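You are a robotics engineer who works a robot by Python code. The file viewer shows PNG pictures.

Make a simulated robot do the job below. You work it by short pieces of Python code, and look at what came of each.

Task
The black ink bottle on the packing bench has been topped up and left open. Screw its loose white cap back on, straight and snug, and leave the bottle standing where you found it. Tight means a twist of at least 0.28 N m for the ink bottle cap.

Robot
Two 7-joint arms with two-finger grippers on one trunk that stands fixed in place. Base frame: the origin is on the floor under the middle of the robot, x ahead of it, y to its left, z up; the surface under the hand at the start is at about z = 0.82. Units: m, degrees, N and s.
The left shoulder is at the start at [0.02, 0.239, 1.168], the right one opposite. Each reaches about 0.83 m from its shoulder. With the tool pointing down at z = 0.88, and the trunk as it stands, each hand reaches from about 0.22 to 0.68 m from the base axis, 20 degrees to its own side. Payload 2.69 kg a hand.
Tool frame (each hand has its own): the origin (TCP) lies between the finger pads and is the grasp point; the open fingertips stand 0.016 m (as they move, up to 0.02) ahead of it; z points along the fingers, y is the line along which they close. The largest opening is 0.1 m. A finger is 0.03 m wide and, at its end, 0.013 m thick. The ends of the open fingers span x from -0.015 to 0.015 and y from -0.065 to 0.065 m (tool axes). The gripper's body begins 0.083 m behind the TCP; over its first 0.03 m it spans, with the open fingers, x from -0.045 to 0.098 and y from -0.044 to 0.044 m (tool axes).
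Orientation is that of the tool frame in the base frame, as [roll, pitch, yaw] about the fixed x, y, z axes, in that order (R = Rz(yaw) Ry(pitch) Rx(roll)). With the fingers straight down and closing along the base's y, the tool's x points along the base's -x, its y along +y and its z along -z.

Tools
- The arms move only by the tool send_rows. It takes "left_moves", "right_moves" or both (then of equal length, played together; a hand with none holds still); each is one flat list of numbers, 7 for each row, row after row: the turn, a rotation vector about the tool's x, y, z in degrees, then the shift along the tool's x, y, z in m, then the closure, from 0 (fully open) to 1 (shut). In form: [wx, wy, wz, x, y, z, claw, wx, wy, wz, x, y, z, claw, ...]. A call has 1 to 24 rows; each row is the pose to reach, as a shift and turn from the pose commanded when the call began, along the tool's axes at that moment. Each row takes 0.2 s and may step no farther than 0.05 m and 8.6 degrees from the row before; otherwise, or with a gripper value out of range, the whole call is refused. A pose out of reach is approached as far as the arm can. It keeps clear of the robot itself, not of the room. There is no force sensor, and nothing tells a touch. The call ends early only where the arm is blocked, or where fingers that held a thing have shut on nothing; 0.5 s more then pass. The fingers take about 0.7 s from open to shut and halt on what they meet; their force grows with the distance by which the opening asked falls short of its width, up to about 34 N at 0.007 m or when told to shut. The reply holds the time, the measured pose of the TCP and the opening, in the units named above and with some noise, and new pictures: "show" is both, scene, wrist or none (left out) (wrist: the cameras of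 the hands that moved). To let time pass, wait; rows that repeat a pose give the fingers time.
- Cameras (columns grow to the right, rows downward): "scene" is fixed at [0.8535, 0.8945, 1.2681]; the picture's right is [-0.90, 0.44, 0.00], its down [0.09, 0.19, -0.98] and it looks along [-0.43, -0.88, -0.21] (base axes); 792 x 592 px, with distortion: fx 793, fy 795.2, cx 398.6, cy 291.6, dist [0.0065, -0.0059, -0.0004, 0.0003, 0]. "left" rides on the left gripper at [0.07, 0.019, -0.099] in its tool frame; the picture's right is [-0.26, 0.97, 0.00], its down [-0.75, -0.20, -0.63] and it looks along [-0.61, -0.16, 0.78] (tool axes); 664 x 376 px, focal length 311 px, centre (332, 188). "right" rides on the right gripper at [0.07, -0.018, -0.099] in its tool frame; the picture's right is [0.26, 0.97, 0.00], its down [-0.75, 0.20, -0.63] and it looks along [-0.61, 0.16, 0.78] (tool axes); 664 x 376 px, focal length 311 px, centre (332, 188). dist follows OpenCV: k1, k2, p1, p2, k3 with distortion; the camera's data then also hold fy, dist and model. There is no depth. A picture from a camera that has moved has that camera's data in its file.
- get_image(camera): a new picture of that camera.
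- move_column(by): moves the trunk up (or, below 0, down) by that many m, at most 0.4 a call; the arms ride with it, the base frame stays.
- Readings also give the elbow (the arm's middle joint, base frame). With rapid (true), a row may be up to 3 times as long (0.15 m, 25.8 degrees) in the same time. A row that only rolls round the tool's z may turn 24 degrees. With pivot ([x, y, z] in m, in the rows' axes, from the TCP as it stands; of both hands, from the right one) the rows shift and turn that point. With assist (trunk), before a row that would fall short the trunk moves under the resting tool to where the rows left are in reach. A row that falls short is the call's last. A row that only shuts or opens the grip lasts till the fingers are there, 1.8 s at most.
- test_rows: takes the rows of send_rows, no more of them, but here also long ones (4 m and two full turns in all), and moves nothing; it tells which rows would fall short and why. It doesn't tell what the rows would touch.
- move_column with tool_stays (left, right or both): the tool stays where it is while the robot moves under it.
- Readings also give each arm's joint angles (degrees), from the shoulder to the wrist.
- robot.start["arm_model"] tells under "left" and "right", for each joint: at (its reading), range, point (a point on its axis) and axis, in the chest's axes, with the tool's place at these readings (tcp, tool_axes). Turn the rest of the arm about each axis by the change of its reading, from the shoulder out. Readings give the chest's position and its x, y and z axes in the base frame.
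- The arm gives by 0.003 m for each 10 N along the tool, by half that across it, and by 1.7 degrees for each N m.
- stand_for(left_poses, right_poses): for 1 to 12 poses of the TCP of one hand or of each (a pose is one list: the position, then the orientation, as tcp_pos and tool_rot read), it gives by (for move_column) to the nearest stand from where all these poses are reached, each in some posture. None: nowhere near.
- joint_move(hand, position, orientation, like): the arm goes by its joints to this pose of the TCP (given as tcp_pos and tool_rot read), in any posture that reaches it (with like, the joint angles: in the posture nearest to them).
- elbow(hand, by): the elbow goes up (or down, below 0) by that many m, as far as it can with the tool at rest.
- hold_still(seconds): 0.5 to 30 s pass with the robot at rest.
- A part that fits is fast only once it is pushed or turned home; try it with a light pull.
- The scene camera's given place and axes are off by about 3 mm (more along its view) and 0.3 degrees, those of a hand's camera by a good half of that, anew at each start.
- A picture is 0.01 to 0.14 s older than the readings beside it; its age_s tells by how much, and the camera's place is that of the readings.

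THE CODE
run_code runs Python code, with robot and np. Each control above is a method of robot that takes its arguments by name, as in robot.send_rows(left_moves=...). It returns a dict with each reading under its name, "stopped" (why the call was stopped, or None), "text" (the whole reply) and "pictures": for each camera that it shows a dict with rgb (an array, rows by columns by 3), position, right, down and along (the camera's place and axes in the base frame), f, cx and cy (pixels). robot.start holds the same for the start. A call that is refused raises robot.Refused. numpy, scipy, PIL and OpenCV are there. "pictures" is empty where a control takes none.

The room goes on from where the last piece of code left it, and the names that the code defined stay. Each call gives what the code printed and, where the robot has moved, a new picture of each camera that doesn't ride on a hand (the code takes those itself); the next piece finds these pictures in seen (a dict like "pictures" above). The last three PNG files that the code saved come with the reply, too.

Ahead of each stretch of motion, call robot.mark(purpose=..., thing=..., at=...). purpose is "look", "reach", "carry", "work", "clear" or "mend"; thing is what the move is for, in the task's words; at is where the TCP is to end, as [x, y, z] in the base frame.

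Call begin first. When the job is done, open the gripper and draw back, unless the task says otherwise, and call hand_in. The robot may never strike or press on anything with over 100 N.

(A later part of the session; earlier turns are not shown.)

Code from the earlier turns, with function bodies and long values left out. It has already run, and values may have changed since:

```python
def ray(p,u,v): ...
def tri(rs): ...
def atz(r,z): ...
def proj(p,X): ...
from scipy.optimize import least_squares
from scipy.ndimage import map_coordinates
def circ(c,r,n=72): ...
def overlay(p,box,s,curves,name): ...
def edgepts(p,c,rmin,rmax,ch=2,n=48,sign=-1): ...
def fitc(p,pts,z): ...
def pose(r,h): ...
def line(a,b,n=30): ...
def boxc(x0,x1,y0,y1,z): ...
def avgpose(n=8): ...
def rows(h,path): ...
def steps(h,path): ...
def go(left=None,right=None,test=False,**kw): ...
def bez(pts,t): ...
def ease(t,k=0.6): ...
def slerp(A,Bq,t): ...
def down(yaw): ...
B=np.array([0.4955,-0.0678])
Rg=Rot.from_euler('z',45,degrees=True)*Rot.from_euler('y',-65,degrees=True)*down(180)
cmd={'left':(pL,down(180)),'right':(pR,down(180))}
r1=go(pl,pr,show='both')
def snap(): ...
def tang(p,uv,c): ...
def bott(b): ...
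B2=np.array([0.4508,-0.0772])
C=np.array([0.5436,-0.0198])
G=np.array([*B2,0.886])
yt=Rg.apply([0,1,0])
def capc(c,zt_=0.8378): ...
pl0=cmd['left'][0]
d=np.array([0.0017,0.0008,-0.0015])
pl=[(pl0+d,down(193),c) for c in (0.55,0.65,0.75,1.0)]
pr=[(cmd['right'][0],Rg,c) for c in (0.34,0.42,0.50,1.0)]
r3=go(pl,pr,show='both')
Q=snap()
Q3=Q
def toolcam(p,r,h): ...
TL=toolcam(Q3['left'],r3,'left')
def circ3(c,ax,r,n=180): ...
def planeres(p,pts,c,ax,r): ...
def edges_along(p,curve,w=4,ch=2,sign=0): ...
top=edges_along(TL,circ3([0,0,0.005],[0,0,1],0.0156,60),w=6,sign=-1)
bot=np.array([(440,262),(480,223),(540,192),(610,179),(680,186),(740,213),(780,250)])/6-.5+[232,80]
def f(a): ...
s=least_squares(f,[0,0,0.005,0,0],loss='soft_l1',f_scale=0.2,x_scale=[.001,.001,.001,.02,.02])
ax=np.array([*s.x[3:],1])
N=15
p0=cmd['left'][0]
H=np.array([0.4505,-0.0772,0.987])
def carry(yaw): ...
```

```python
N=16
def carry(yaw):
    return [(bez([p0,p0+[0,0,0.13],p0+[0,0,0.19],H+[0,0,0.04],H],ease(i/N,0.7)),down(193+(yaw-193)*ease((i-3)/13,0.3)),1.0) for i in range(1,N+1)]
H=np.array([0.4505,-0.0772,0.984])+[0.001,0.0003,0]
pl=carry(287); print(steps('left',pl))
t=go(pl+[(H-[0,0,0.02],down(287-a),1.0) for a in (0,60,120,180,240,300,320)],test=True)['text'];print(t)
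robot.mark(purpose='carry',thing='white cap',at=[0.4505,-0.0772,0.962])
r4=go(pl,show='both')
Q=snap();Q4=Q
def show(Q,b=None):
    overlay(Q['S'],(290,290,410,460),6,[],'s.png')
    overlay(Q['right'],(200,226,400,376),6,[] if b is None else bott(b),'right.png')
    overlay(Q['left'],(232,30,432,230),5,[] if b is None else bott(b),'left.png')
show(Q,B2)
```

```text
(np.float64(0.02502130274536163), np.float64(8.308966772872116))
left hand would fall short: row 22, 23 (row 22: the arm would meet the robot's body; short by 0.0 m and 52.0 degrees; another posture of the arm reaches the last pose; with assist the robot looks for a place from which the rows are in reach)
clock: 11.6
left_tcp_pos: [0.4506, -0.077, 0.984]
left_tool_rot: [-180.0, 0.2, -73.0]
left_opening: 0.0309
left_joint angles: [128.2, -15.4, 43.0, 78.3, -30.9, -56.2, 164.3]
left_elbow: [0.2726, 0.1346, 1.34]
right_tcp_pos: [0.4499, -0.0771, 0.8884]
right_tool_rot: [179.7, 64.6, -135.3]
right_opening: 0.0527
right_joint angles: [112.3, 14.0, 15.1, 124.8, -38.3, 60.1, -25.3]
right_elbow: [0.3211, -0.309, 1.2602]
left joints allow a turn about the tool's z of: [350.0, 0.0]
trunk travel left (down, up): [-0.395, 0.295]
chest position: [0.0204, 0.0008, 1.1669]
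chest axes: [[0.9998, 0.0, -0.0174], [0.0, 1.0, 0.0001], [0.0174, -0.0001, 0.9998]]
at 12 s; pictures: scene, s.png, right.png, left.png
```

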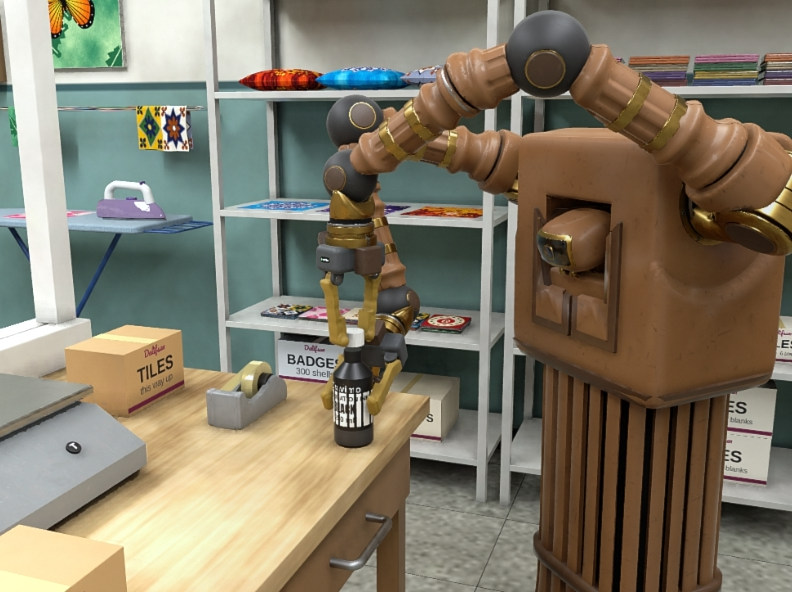

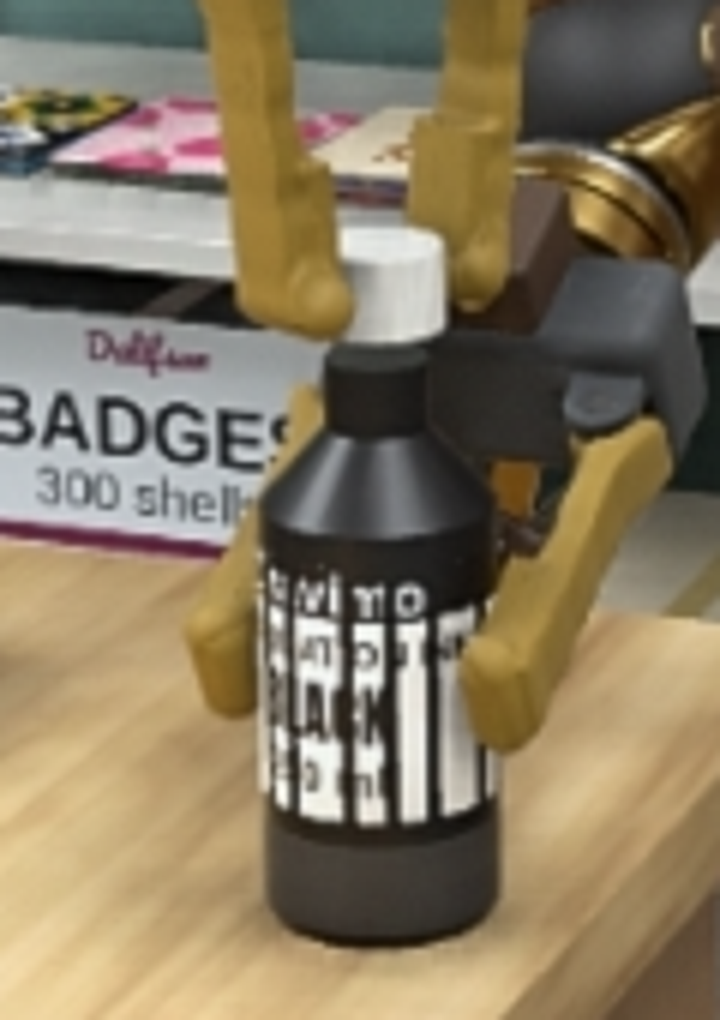

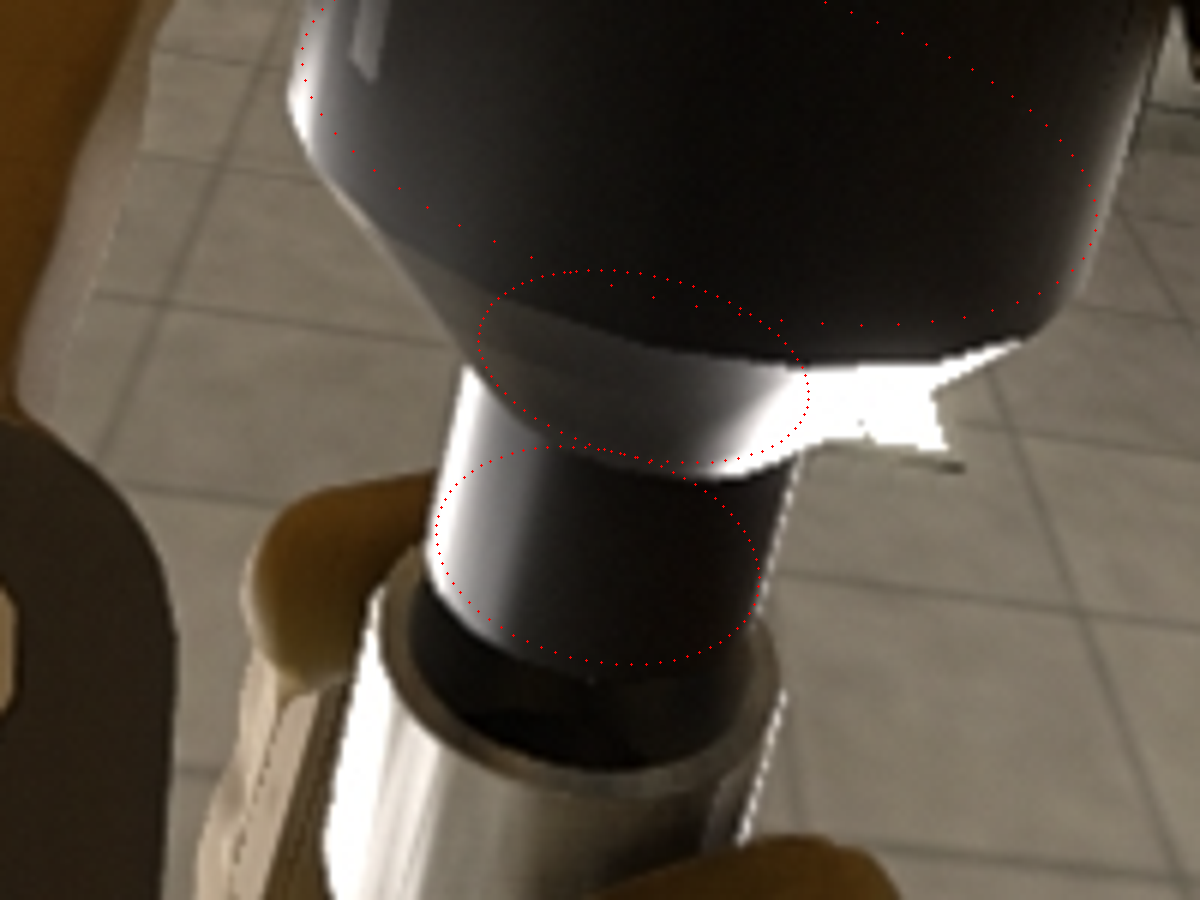

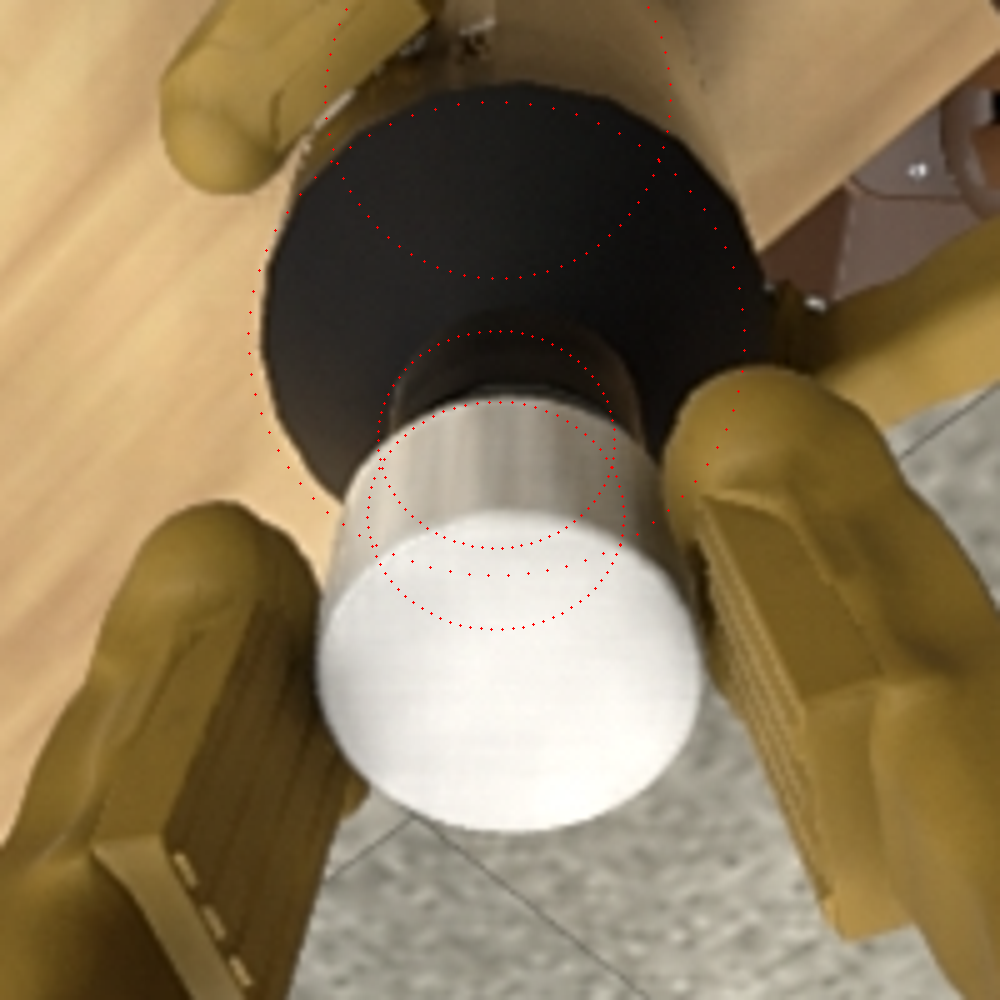

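```python
def px(l,s,o): return np.array(l,float)/s-.5+o
Z=np.array([0,0,1.])
Rn=px([(428,575),(450,608),(500,643),(560,668),(620,676),(690,668),(745,632),(762,595)],6,[200,226])
Rci=px([(410,640),(430,690),(480,732),(540,758),(610,770),(680,760),(730,725),(747,680),(420,592)],6,[200,226])
Rco=px([(380,630),(398,690),(450,742),(530,782),(620,797),(700,782),(760,738),(781,680),(390,575),(765,625)],6,[200,226])
Lsh=px([(262,330),(275,420),(310,472),(275,240),(310,182),(380,118),(450,88),(520,82),(600,97),(680,146),(740,215),(762,270)],5,[232,30])
Lnb=px([(388,425),(402,375),(440,335),(510,313),(580,325),(625,370),(641,425)],5,[232,30])
for z in (0.917,0.919,0.921): print('L shoulder',z,fitc(Q['left'],Lsh,z))
for z in (0.937,0.939): print('L neck base',z,fitc(Q['left'],Lnb,z))
for z in (0.952,0.953,0.954): print('R neck',z,fitc(Q['right'],Rn,z))
for z in (0.960,0.961,0.962): print('R cap',z,fitc(Q['right'],Rci,z),fitc(Q['right'],Rco,z))
t,R=pose(r4,'left'); print('cap by left',t+R.apply([0.0011,0.0017,0.0214]))
# bearing difference from each camera (independent of heights)
def bear(p,c): w=np.array(c)-p['position'][:2]; return np.arctan2(w[1],w[0]),np.linalg.norm(w)
A=[];b=[]
for p,cn,cc in [(Q['right'],fitc(Q['right'],Rn,0.953)[0][:2],fitc(Q['right'],Rco,0.961)[0][:2]),(Q['left'],fitc(Q['left'],Lnb,0.938)[0][:2],(t+R.apply([0.0011,0.0017,0.0214]))[:2])]:
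    a1,d1=bear(p,cn);a2,_=bear(p,cc); A.append([-np.sin(a1),np.cos(a1)]); b.append((a1-a2)*d1)
print(A,b,np.linalg.solve(A,b))
overlay(Q['S'],(330,315,380,375),16,[],'s.png')
```

```text
L shoulder 0.917 (array([ 0.4491, -0.0786,  0.028 ]), np.float64(0.00018942360086968534))
L shoulder 0.919 (array([ 0.4491, -0.0795,  0.0277]), np.float64(0.00018710518615554247))
L shoulder 0.921 (array([ 0.4492, -0.0803,  0.0273]), np.float64(0.00018478736761805403))
L neck base 0.937 (array([ 0.449 , -0.0784,  0.0128]), np.float64(0.0001085607575889924))
L neck base 0.939 (array([ 0.449 , -0.0794,  0.0126]), np.float64(0.00010705128429007103))
R neck 0.952 (array([ 0.4503, -0.0786,  0.0126]), np.float64(6.341775373158991e-05))
R neck 0.953 (array([ 0.4511, -0.0775,  0.0128]), np.float64(6.41527695696592e-05))
R neck 0.954 (array([ 0.4519, -0.0764,  0.0129]), np.float64(6.488779364336338e-05))
R cap 0.96 (array([ 0.4501, -0.0776,  0.0126]), np.float64(0.00012841116690920262)) (array([ 0.4502, -0.0774,  0.015 ]), np.float64(0.00012769615649736138))
R cap 0.961 (array([ 0.4509, -0.0765,  0.0128]), np.float64(0.00012977332581061966)) (array([ 0.451 , -0.0764,  0.0151]), np.float64(0.00012906062630481868))
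R cap 0.962 (array([ 0.4516, -0.0755,  0.0129]), np.float64(0.00013113543921448777)) (array([ 0.4517, -0.0753,  0.0153]), np.float64(0.0001304255240644232))
cap by left [ 0.4493 -0.0785  0.9626]
[[np.float64(-0.8094310993872469), np.float64(0.587214863014172)], [np.float64(-0.9984052527788844), np.float64(-0.05645308869789135)]] [np.float64(-0.0007791316111231676), np.float64(0.00028200255651400453)] [-0.0002 -0.0016]
at 12 s; pictures: s.png
```

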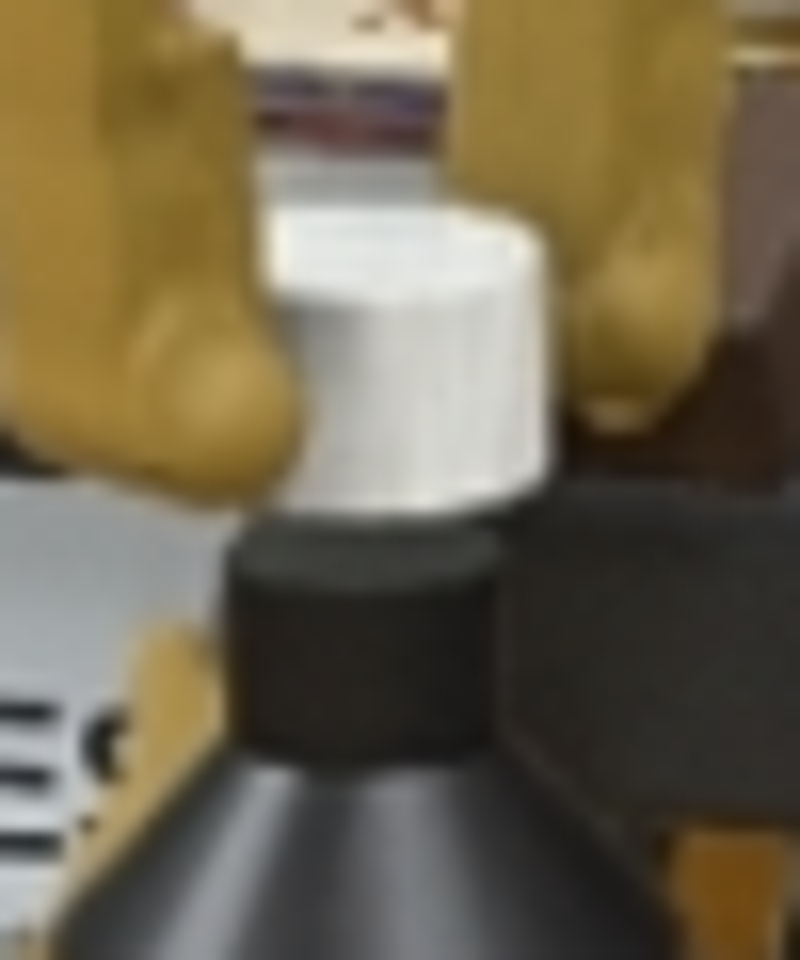

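```python
p0=cmd['left'][0]; d=np.array([-0.0002,-0.0012,0])
pl=[(p0+d-[0,0,dz],down(287),1.0) for dz in (0.003,0.007,0.012,0.016,0.019,0.021)]
r5=go(pl,show='both');Q=snap();Q5=Q
print(cmd['left'][0]); show(Q)
```

```text
clock: 13.2
left_tcp_pos: [0.45, -0.078, 0.9632]
left_tool_rot: [179.9, 0.1, -73.0]
left_opening: 0.0309
left_joint angles: [125.4, -15.6, 42.9, 78.3, -33.6, -54.5, 166.0]
left_elbow: [0.2815, 0.132, 1.3247]
right_tcp_pos: [0.4499, -0.0771, 0.8884]
right_tool_rot: [179.8, 64.6, -135.3]
right_opening: 0.0527
right_joint angles: [112.2, 14.0, 15.1, 124.8, -38.2, 60.2, -25.4]
right_elbow: [0.3211, -0.309, 1.2602]
left joints allow a turn about the tool's z of: [350.0, 0.0]
trunk travel left (down, up): [-0.395, 0.295]
chest position: [0.0204, 0.0008, 1.1671]
chest axes: [[0.9998, 0.0, -0.0174], [0.0, 1.0, 0.0001], [0.0174, -0.0001, 0.9998]]
[ 0.4513 -0.0781  0.963 ]
at 13 s; pictures: scene, s.png, right.png, left.png
```

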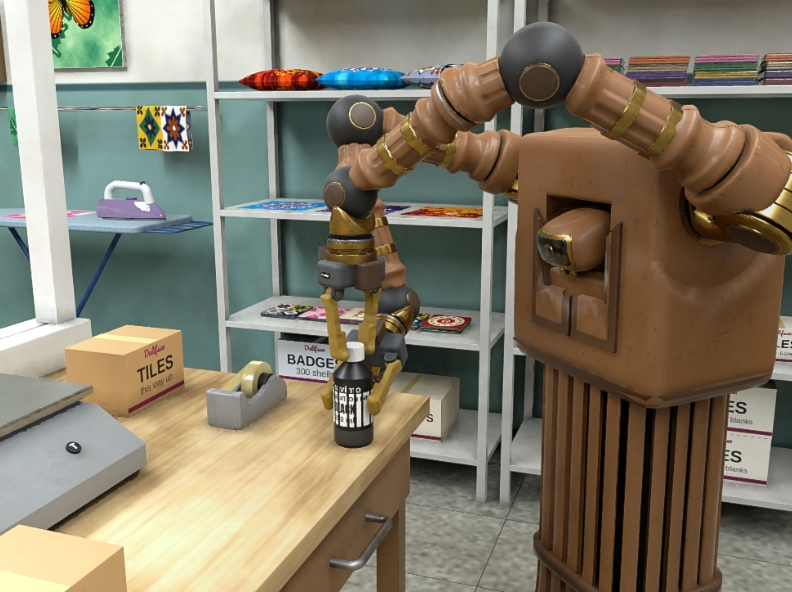

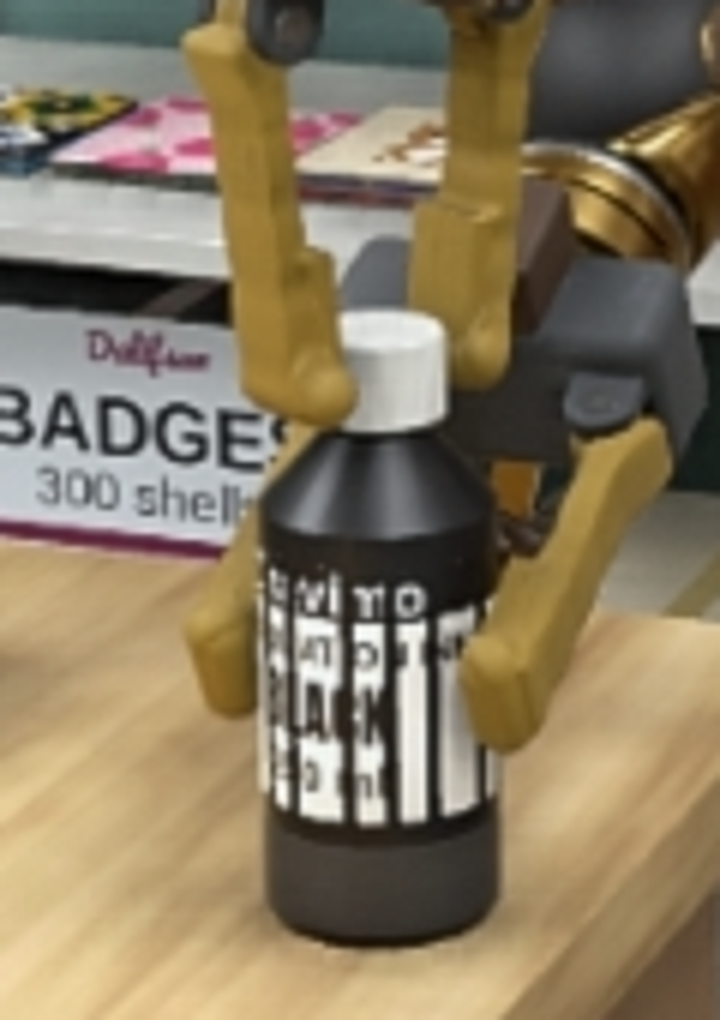

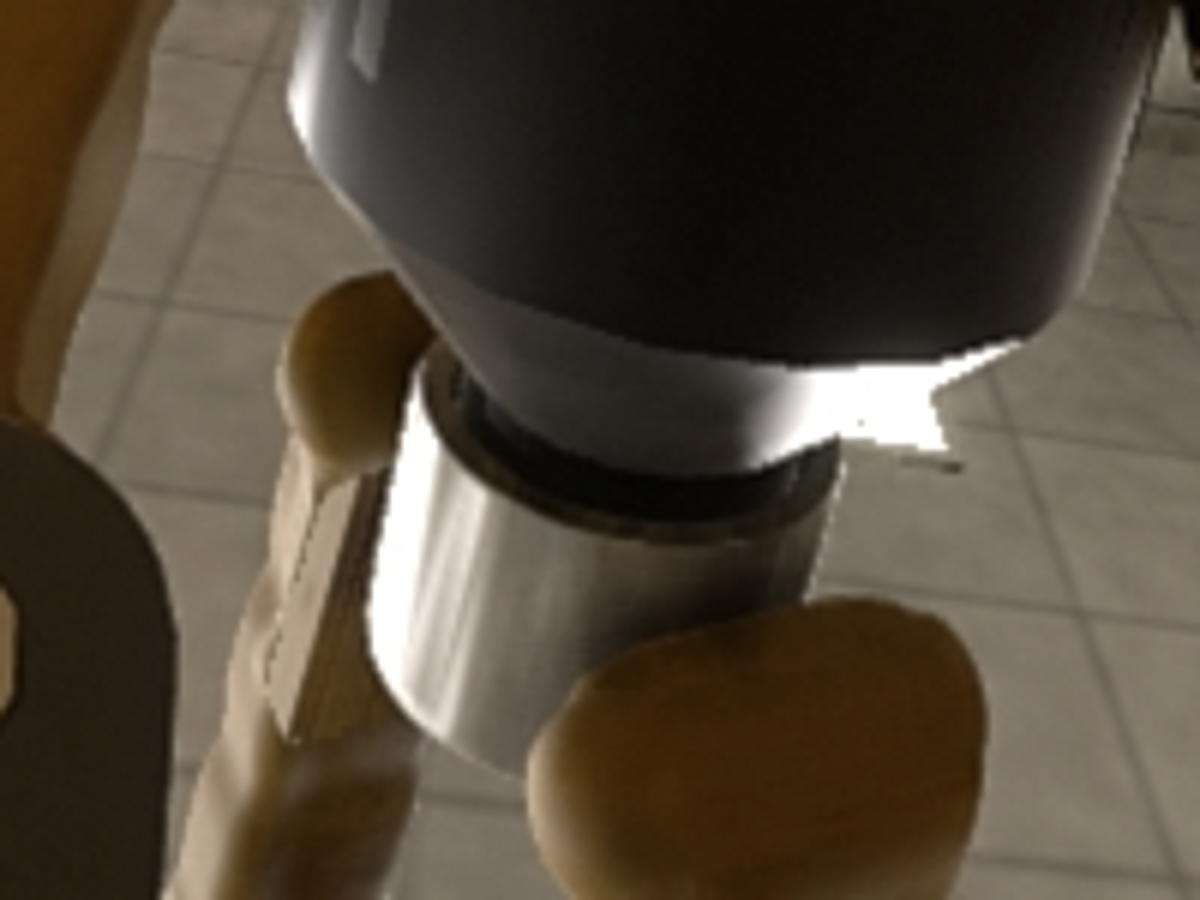

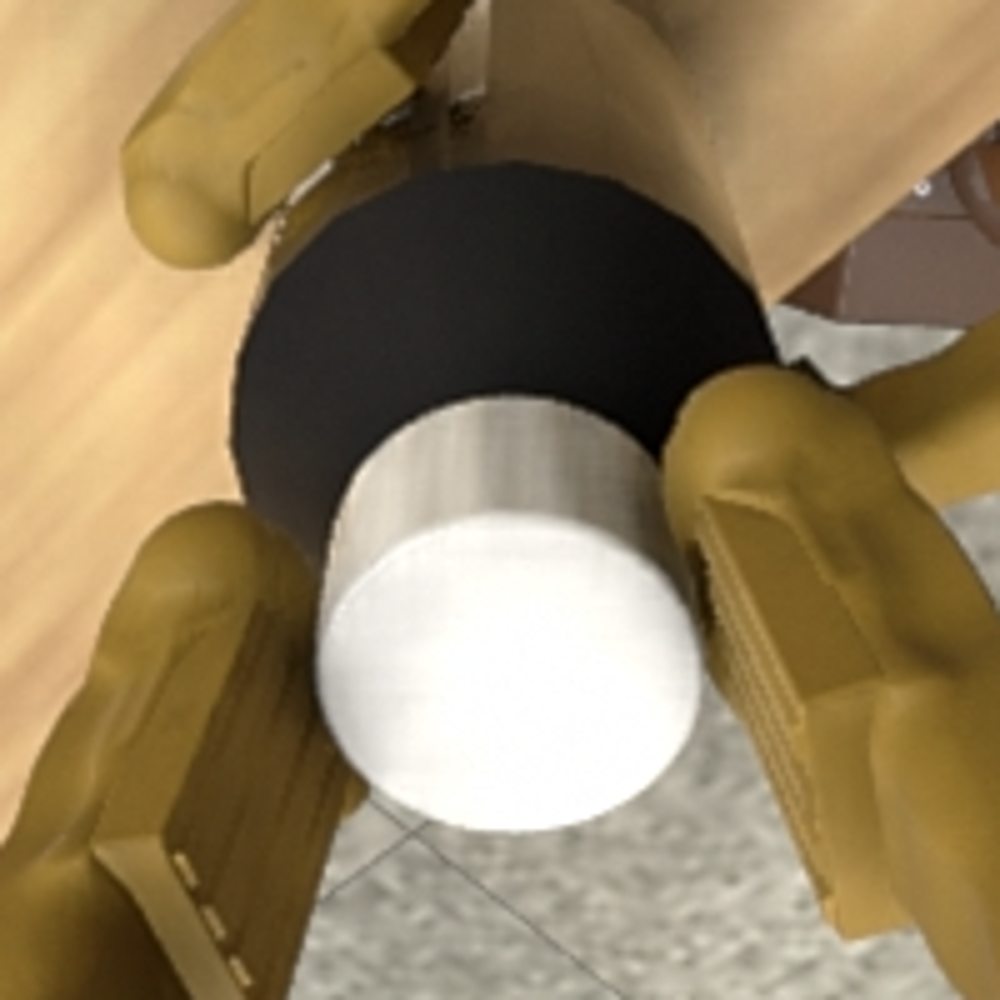

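```python
robot.mark(purpose='work',thing='white cap',at=[0.450,-0.078,0.960])
p0=cmd['left'][0]
r6=go([(p0+[0.0002,0,-0.0015],down(287),1.0),(p0+[0.0003,0,-0.0025],down(287),1.0)],show='both');Q=snap();Q6=Q
print(cmd['left'][0]); show(Q)
```

```text
clock: 13.9
left_tcp_pos: [0.45, -0.0781, 0.9632]
left_tool_rot: [-180.0, 0.2, -73.0]
left_opening: 0.0309
left_joint angles: [125.4, -15.7, 42.9, 78.2, -33.5, -54.6, 165.9]
left_elbow: [0.2814, 0.1313, 1.3263]
right_tcp_pos: [0.4499, -0.0771, 0.8883]
right_tool_rot: [179.7, 64.7, -135.3]
right_opening: 0.0527
right_joint angles: [112.2, 14.0, 15.0, 124.7, -38.4, 60.2, -25.3]
right_elbow: [0.3211, -0.309, 1.2602]
left joints allow a turn about the tool's z of: [350.0, 0.0]
trunk travel left (down, up): [-0.395, 0.295]
chest position: [0.0201, 0.001, 1.1671]
chest axes: [[0.9999, 0.0, -0.0171], [0.0, 1.0, -0.0001], [0.0171, 0.0001, 0.9999]]
[ 0.4516 -0.0781  0.9605]
at 14 s; pictures: scene, s.png, right.png, left.png
```

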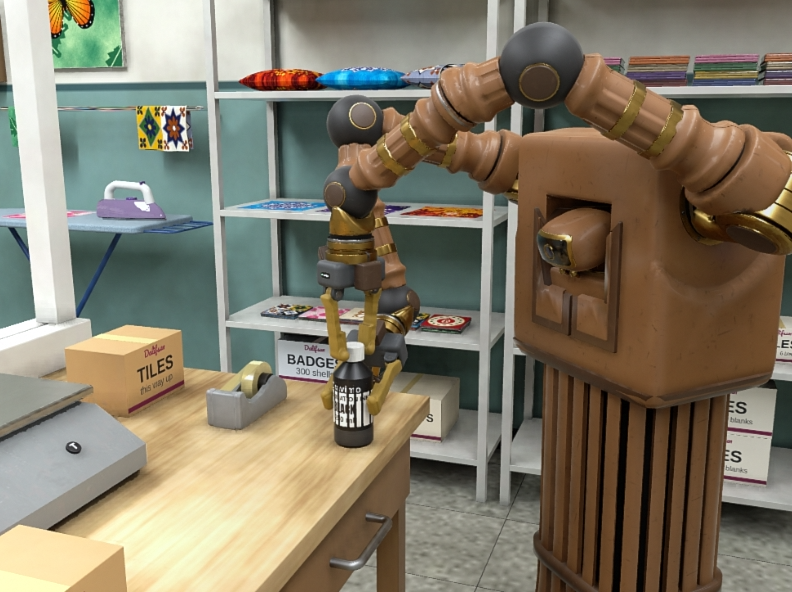

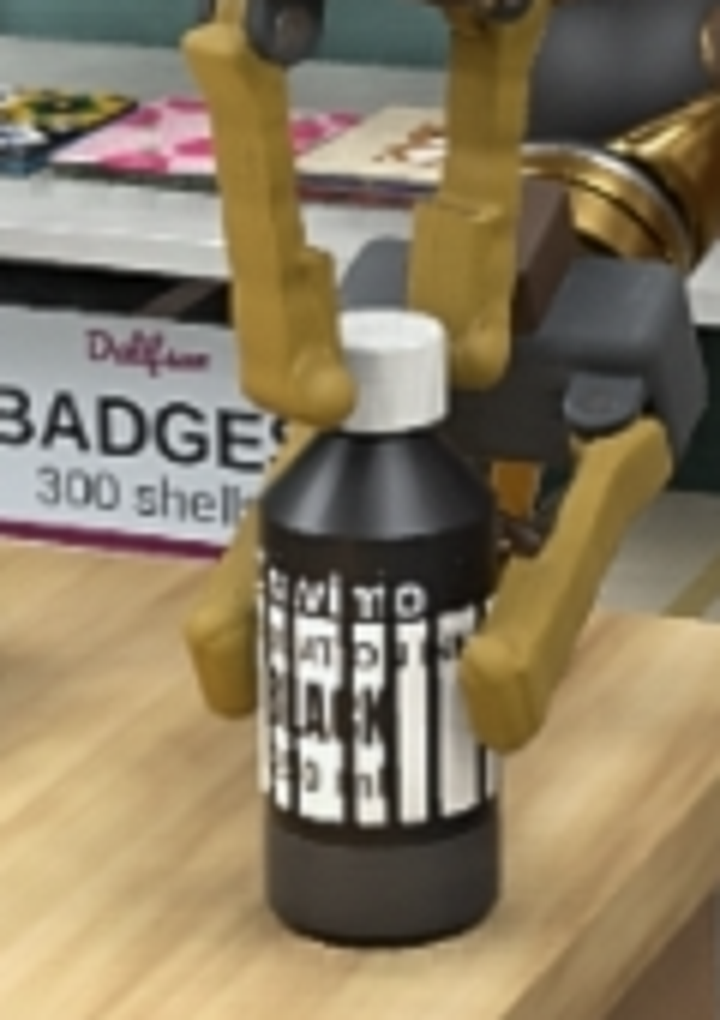

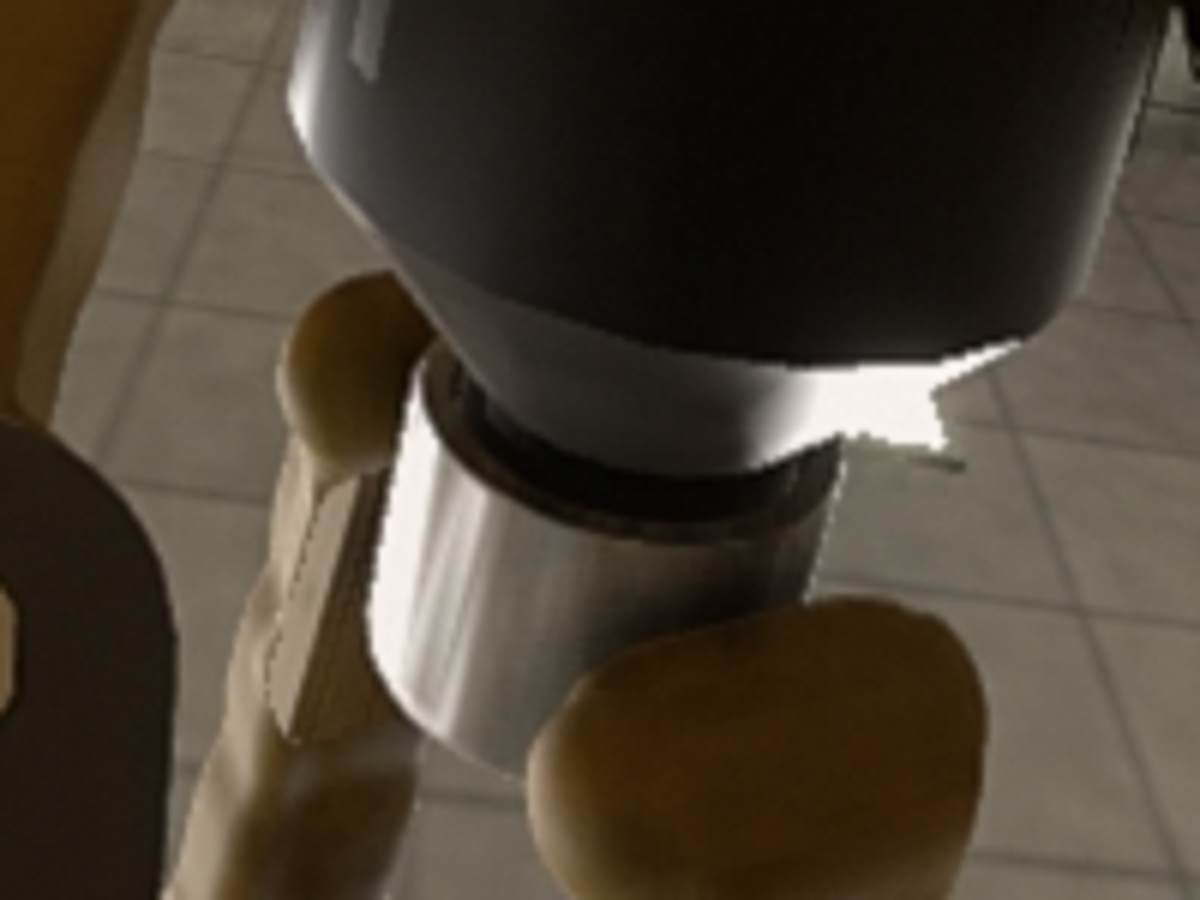

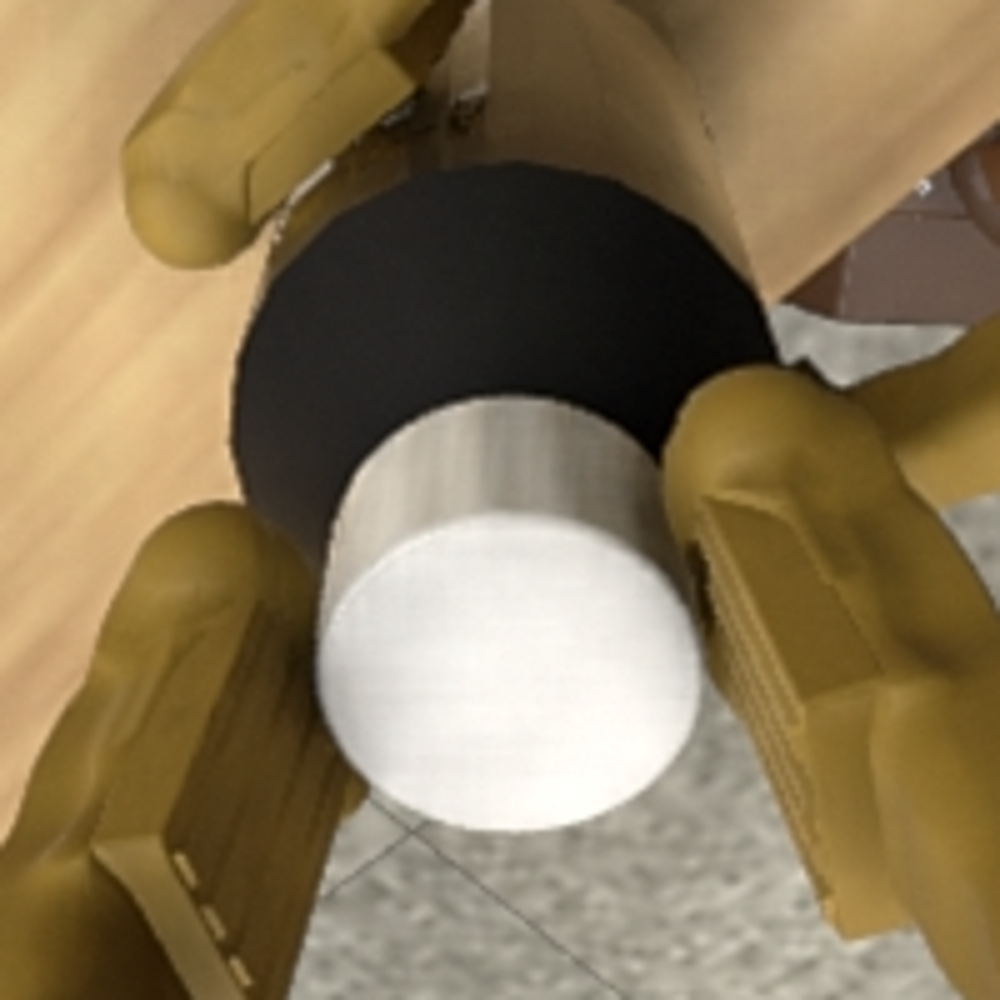

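```python
yaw=287
def roll(angs,c=1.0,dz=0.0,test=False):
    global yaw
    fl=[]
    for i,a in enumerate(angs):
        fl+=[0,0,float(a),0,0,float(dz*a/angs[-1]) if angs[-1] else 0.0,float(c if np.isscalar(c) else c[i])]
    if test: return robot.test_rows(left_moves=fl)['text']
    r=robot.send_rows(left_moves=fl,show='both'); yaw-=angs[-1]
    cmd['left']=(cmd['left'][0]-[0,0,dz],down(yaw)); print(r['text'],'\ncmd',cmd['left'][0],yaw); return r
print(roll(np.arange(20,341,20),test=True))
r7=roll(np.arange(15,181,15));Q=snap();Q7=Q;show(Q)
```

```text
every row is in reach
clock: 16.8
left_tcp_pos: [0.449, -0.0777, 0.9613]
left_tool_rot: [179.9, 0.0, 107.0]
left_opening: 0.0309
left_joint angles: [109.2, -4.2, 65.9, 78.5, -65.8, -70.3, 1.5]
left_elbow: [0.3246, 0.1874, 1.2607]
right_tcp_pos: [0.4499, -0.0772, 0.8884]
right_tool_rot: [179.7, 64.8, -135.6]
right_opening: 0.0527
right_joint angles: [112.1, 14.1, 15.1, 124.7, -38.4, 60.3, -25.3]
right_elbow: [0.3208, -0.3091, 1.2595]
left joints allow a turn about the tool's z of: [170.0, -180.0]
trunk travel left (down, up): [-0.395, 0.295]
chest position: [0.0204, 0.001, 1.1673]
chest axes: [[0.9998, 0.0, -0.0174], [0.0, 1.0, 0.0], [0.0174, 0.0, 0.9998]] 
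cmd [ 0.4516 -0.0781  0.9605] 107
at 17 s; pictures: scene, s.png, right.png, left.png
```

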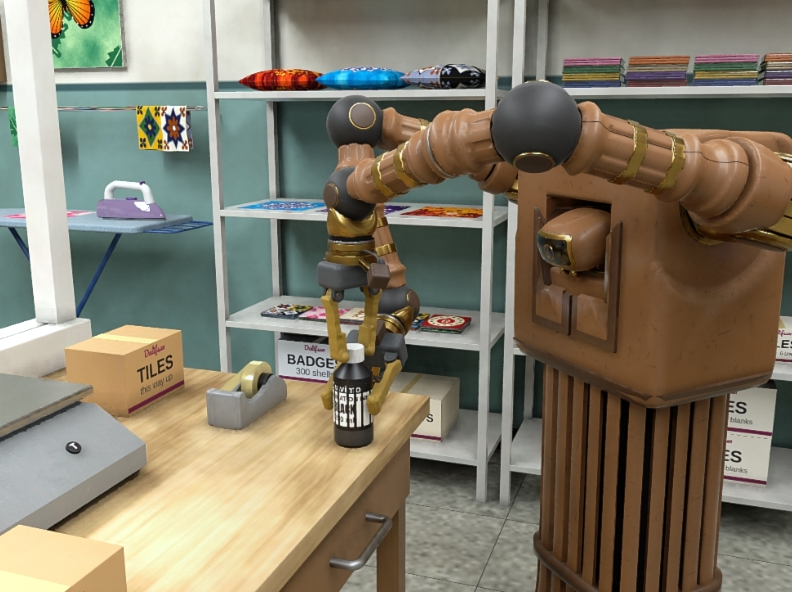

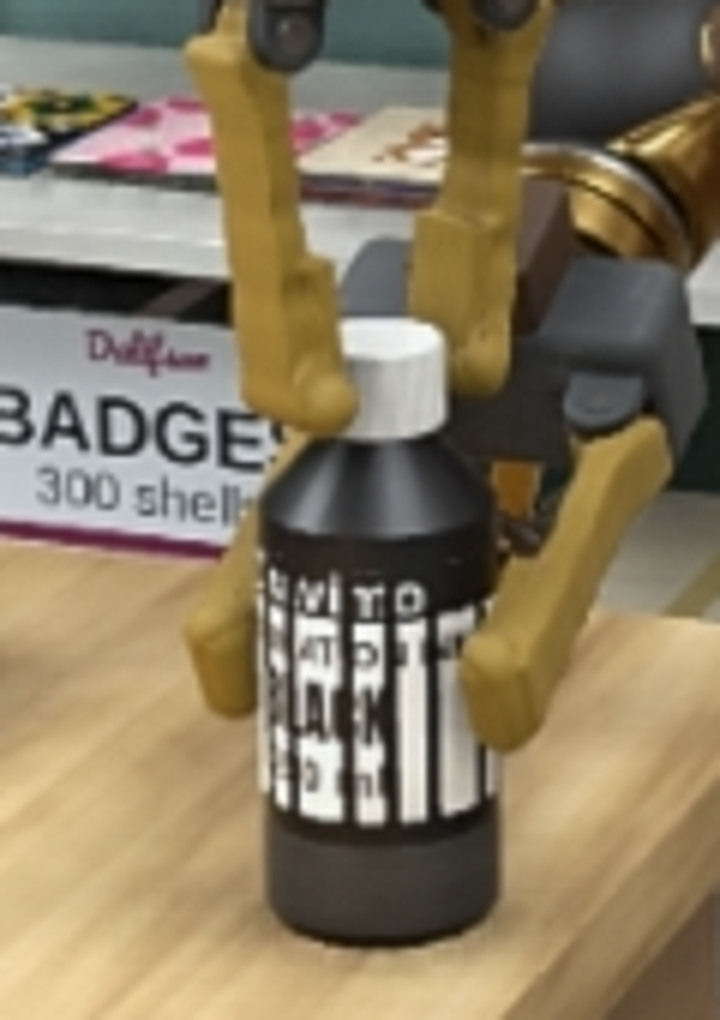

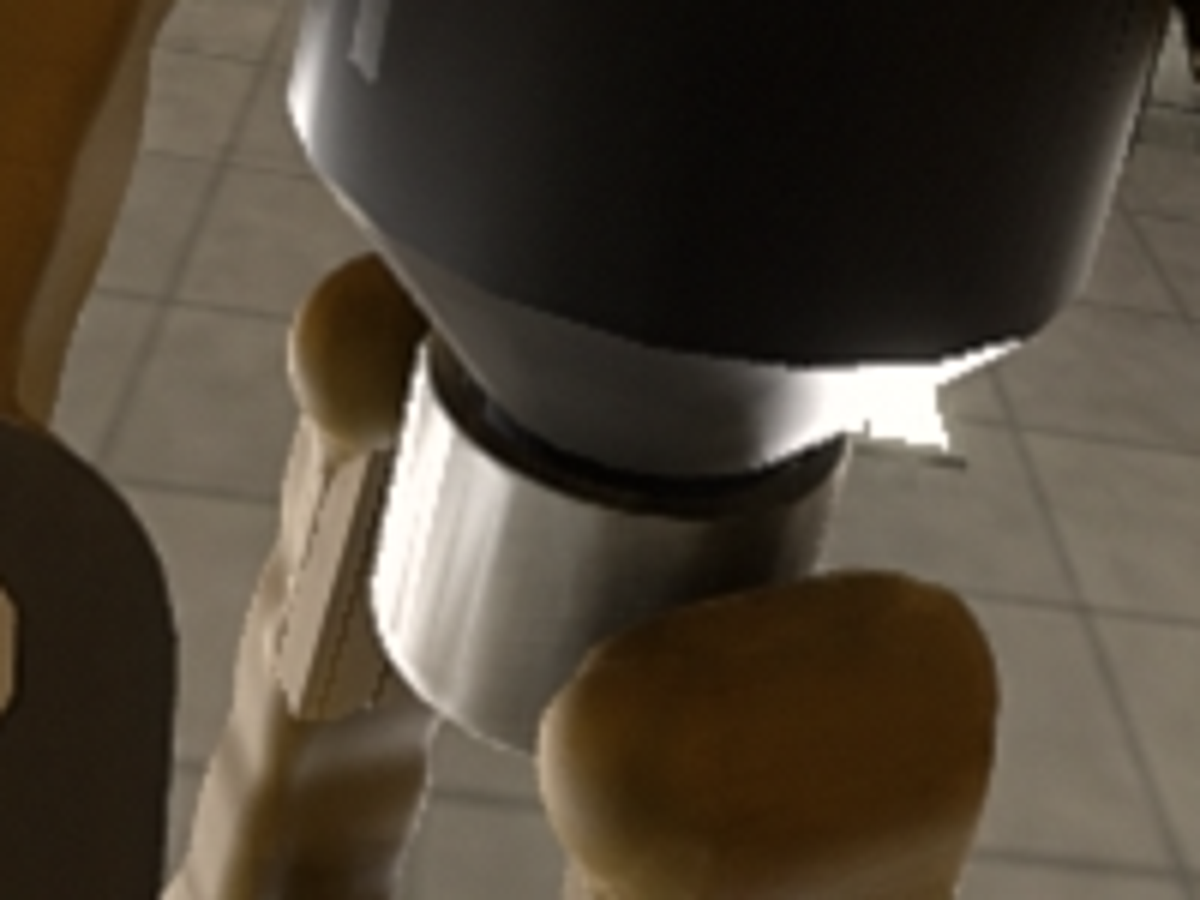

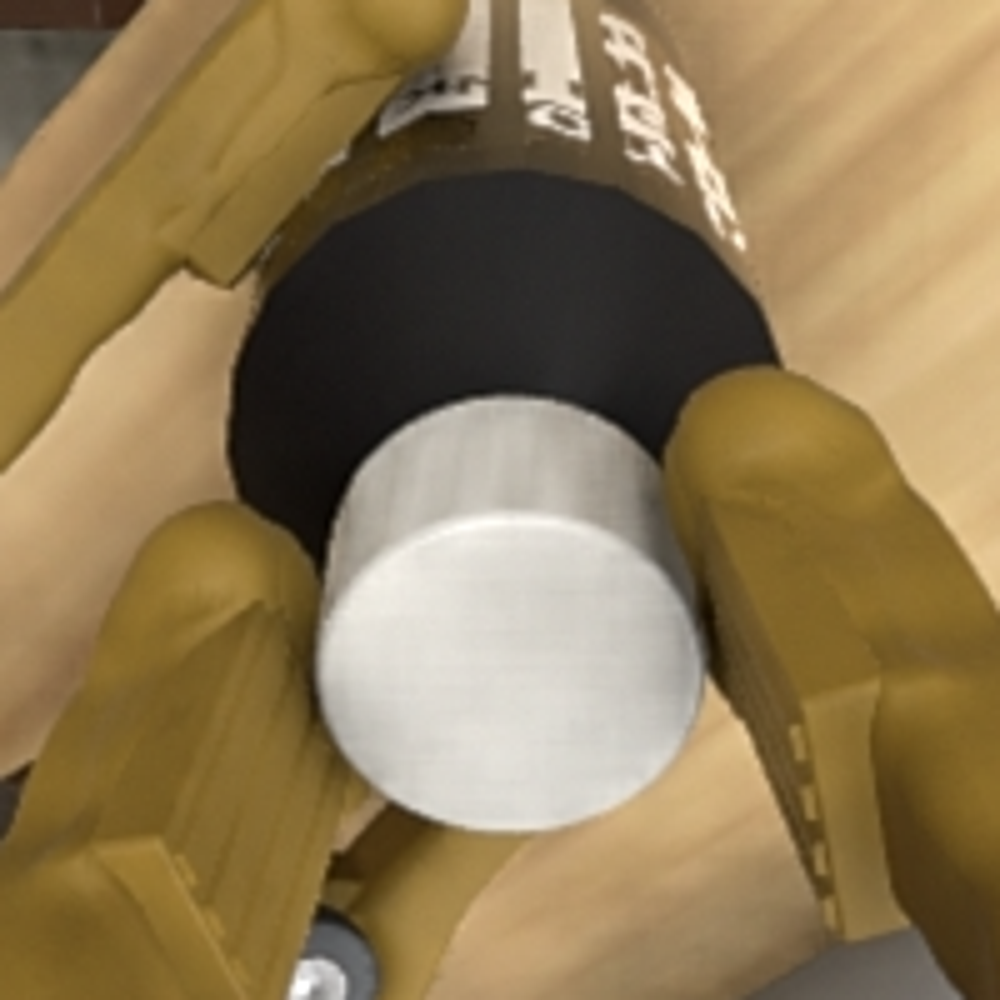

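```python
r8=roll(np.arange(1,12)*8.2,dz=0.0015);Q=snap();Q8=Q;show(Q)
```

```text
clock: 19.6
left_tcp_pos: [0.4496, -0.0776, 0.9606]
left_tool_rot: [-179.8, 0.0, 17.7]
left_opening: 0.0309
left_joint angles: [103.5, -2.2, 73.3, 78.3, -73.8, -76.3, -85.7]
left_elbow: [0.3345, 0.1992, 1.2371]
right_tcp_pos: [0.45, -0.0772, 0.8884]
right_tool_rot: [179.7, 64.7, -136.2]
right_opening: 0.0527
right_joint angles: [112.0, 13.8, 15.3, 125.0, -37.1, 60.8, -25.7]
right_elbow: [0.3228, -0.3085, 1.2595]
left joints allow a turn about the tool's z of: [80.0, -270.0]
trunk travel left (down, up): [-0.395, 0.295]
chest position: [0.0202, 0.001, 1.1672]
chest axes: [[0.9999, 0.0, -0.0172], [0.0, 1.0, -0.0001], [0.0172, 0.0001, 0.9999]] 
cmd [ 0.4516 -0.0781  0.959 ] 16.80000000000001
at 20 s; pictures: scene, s.png, right.png, left.png
```

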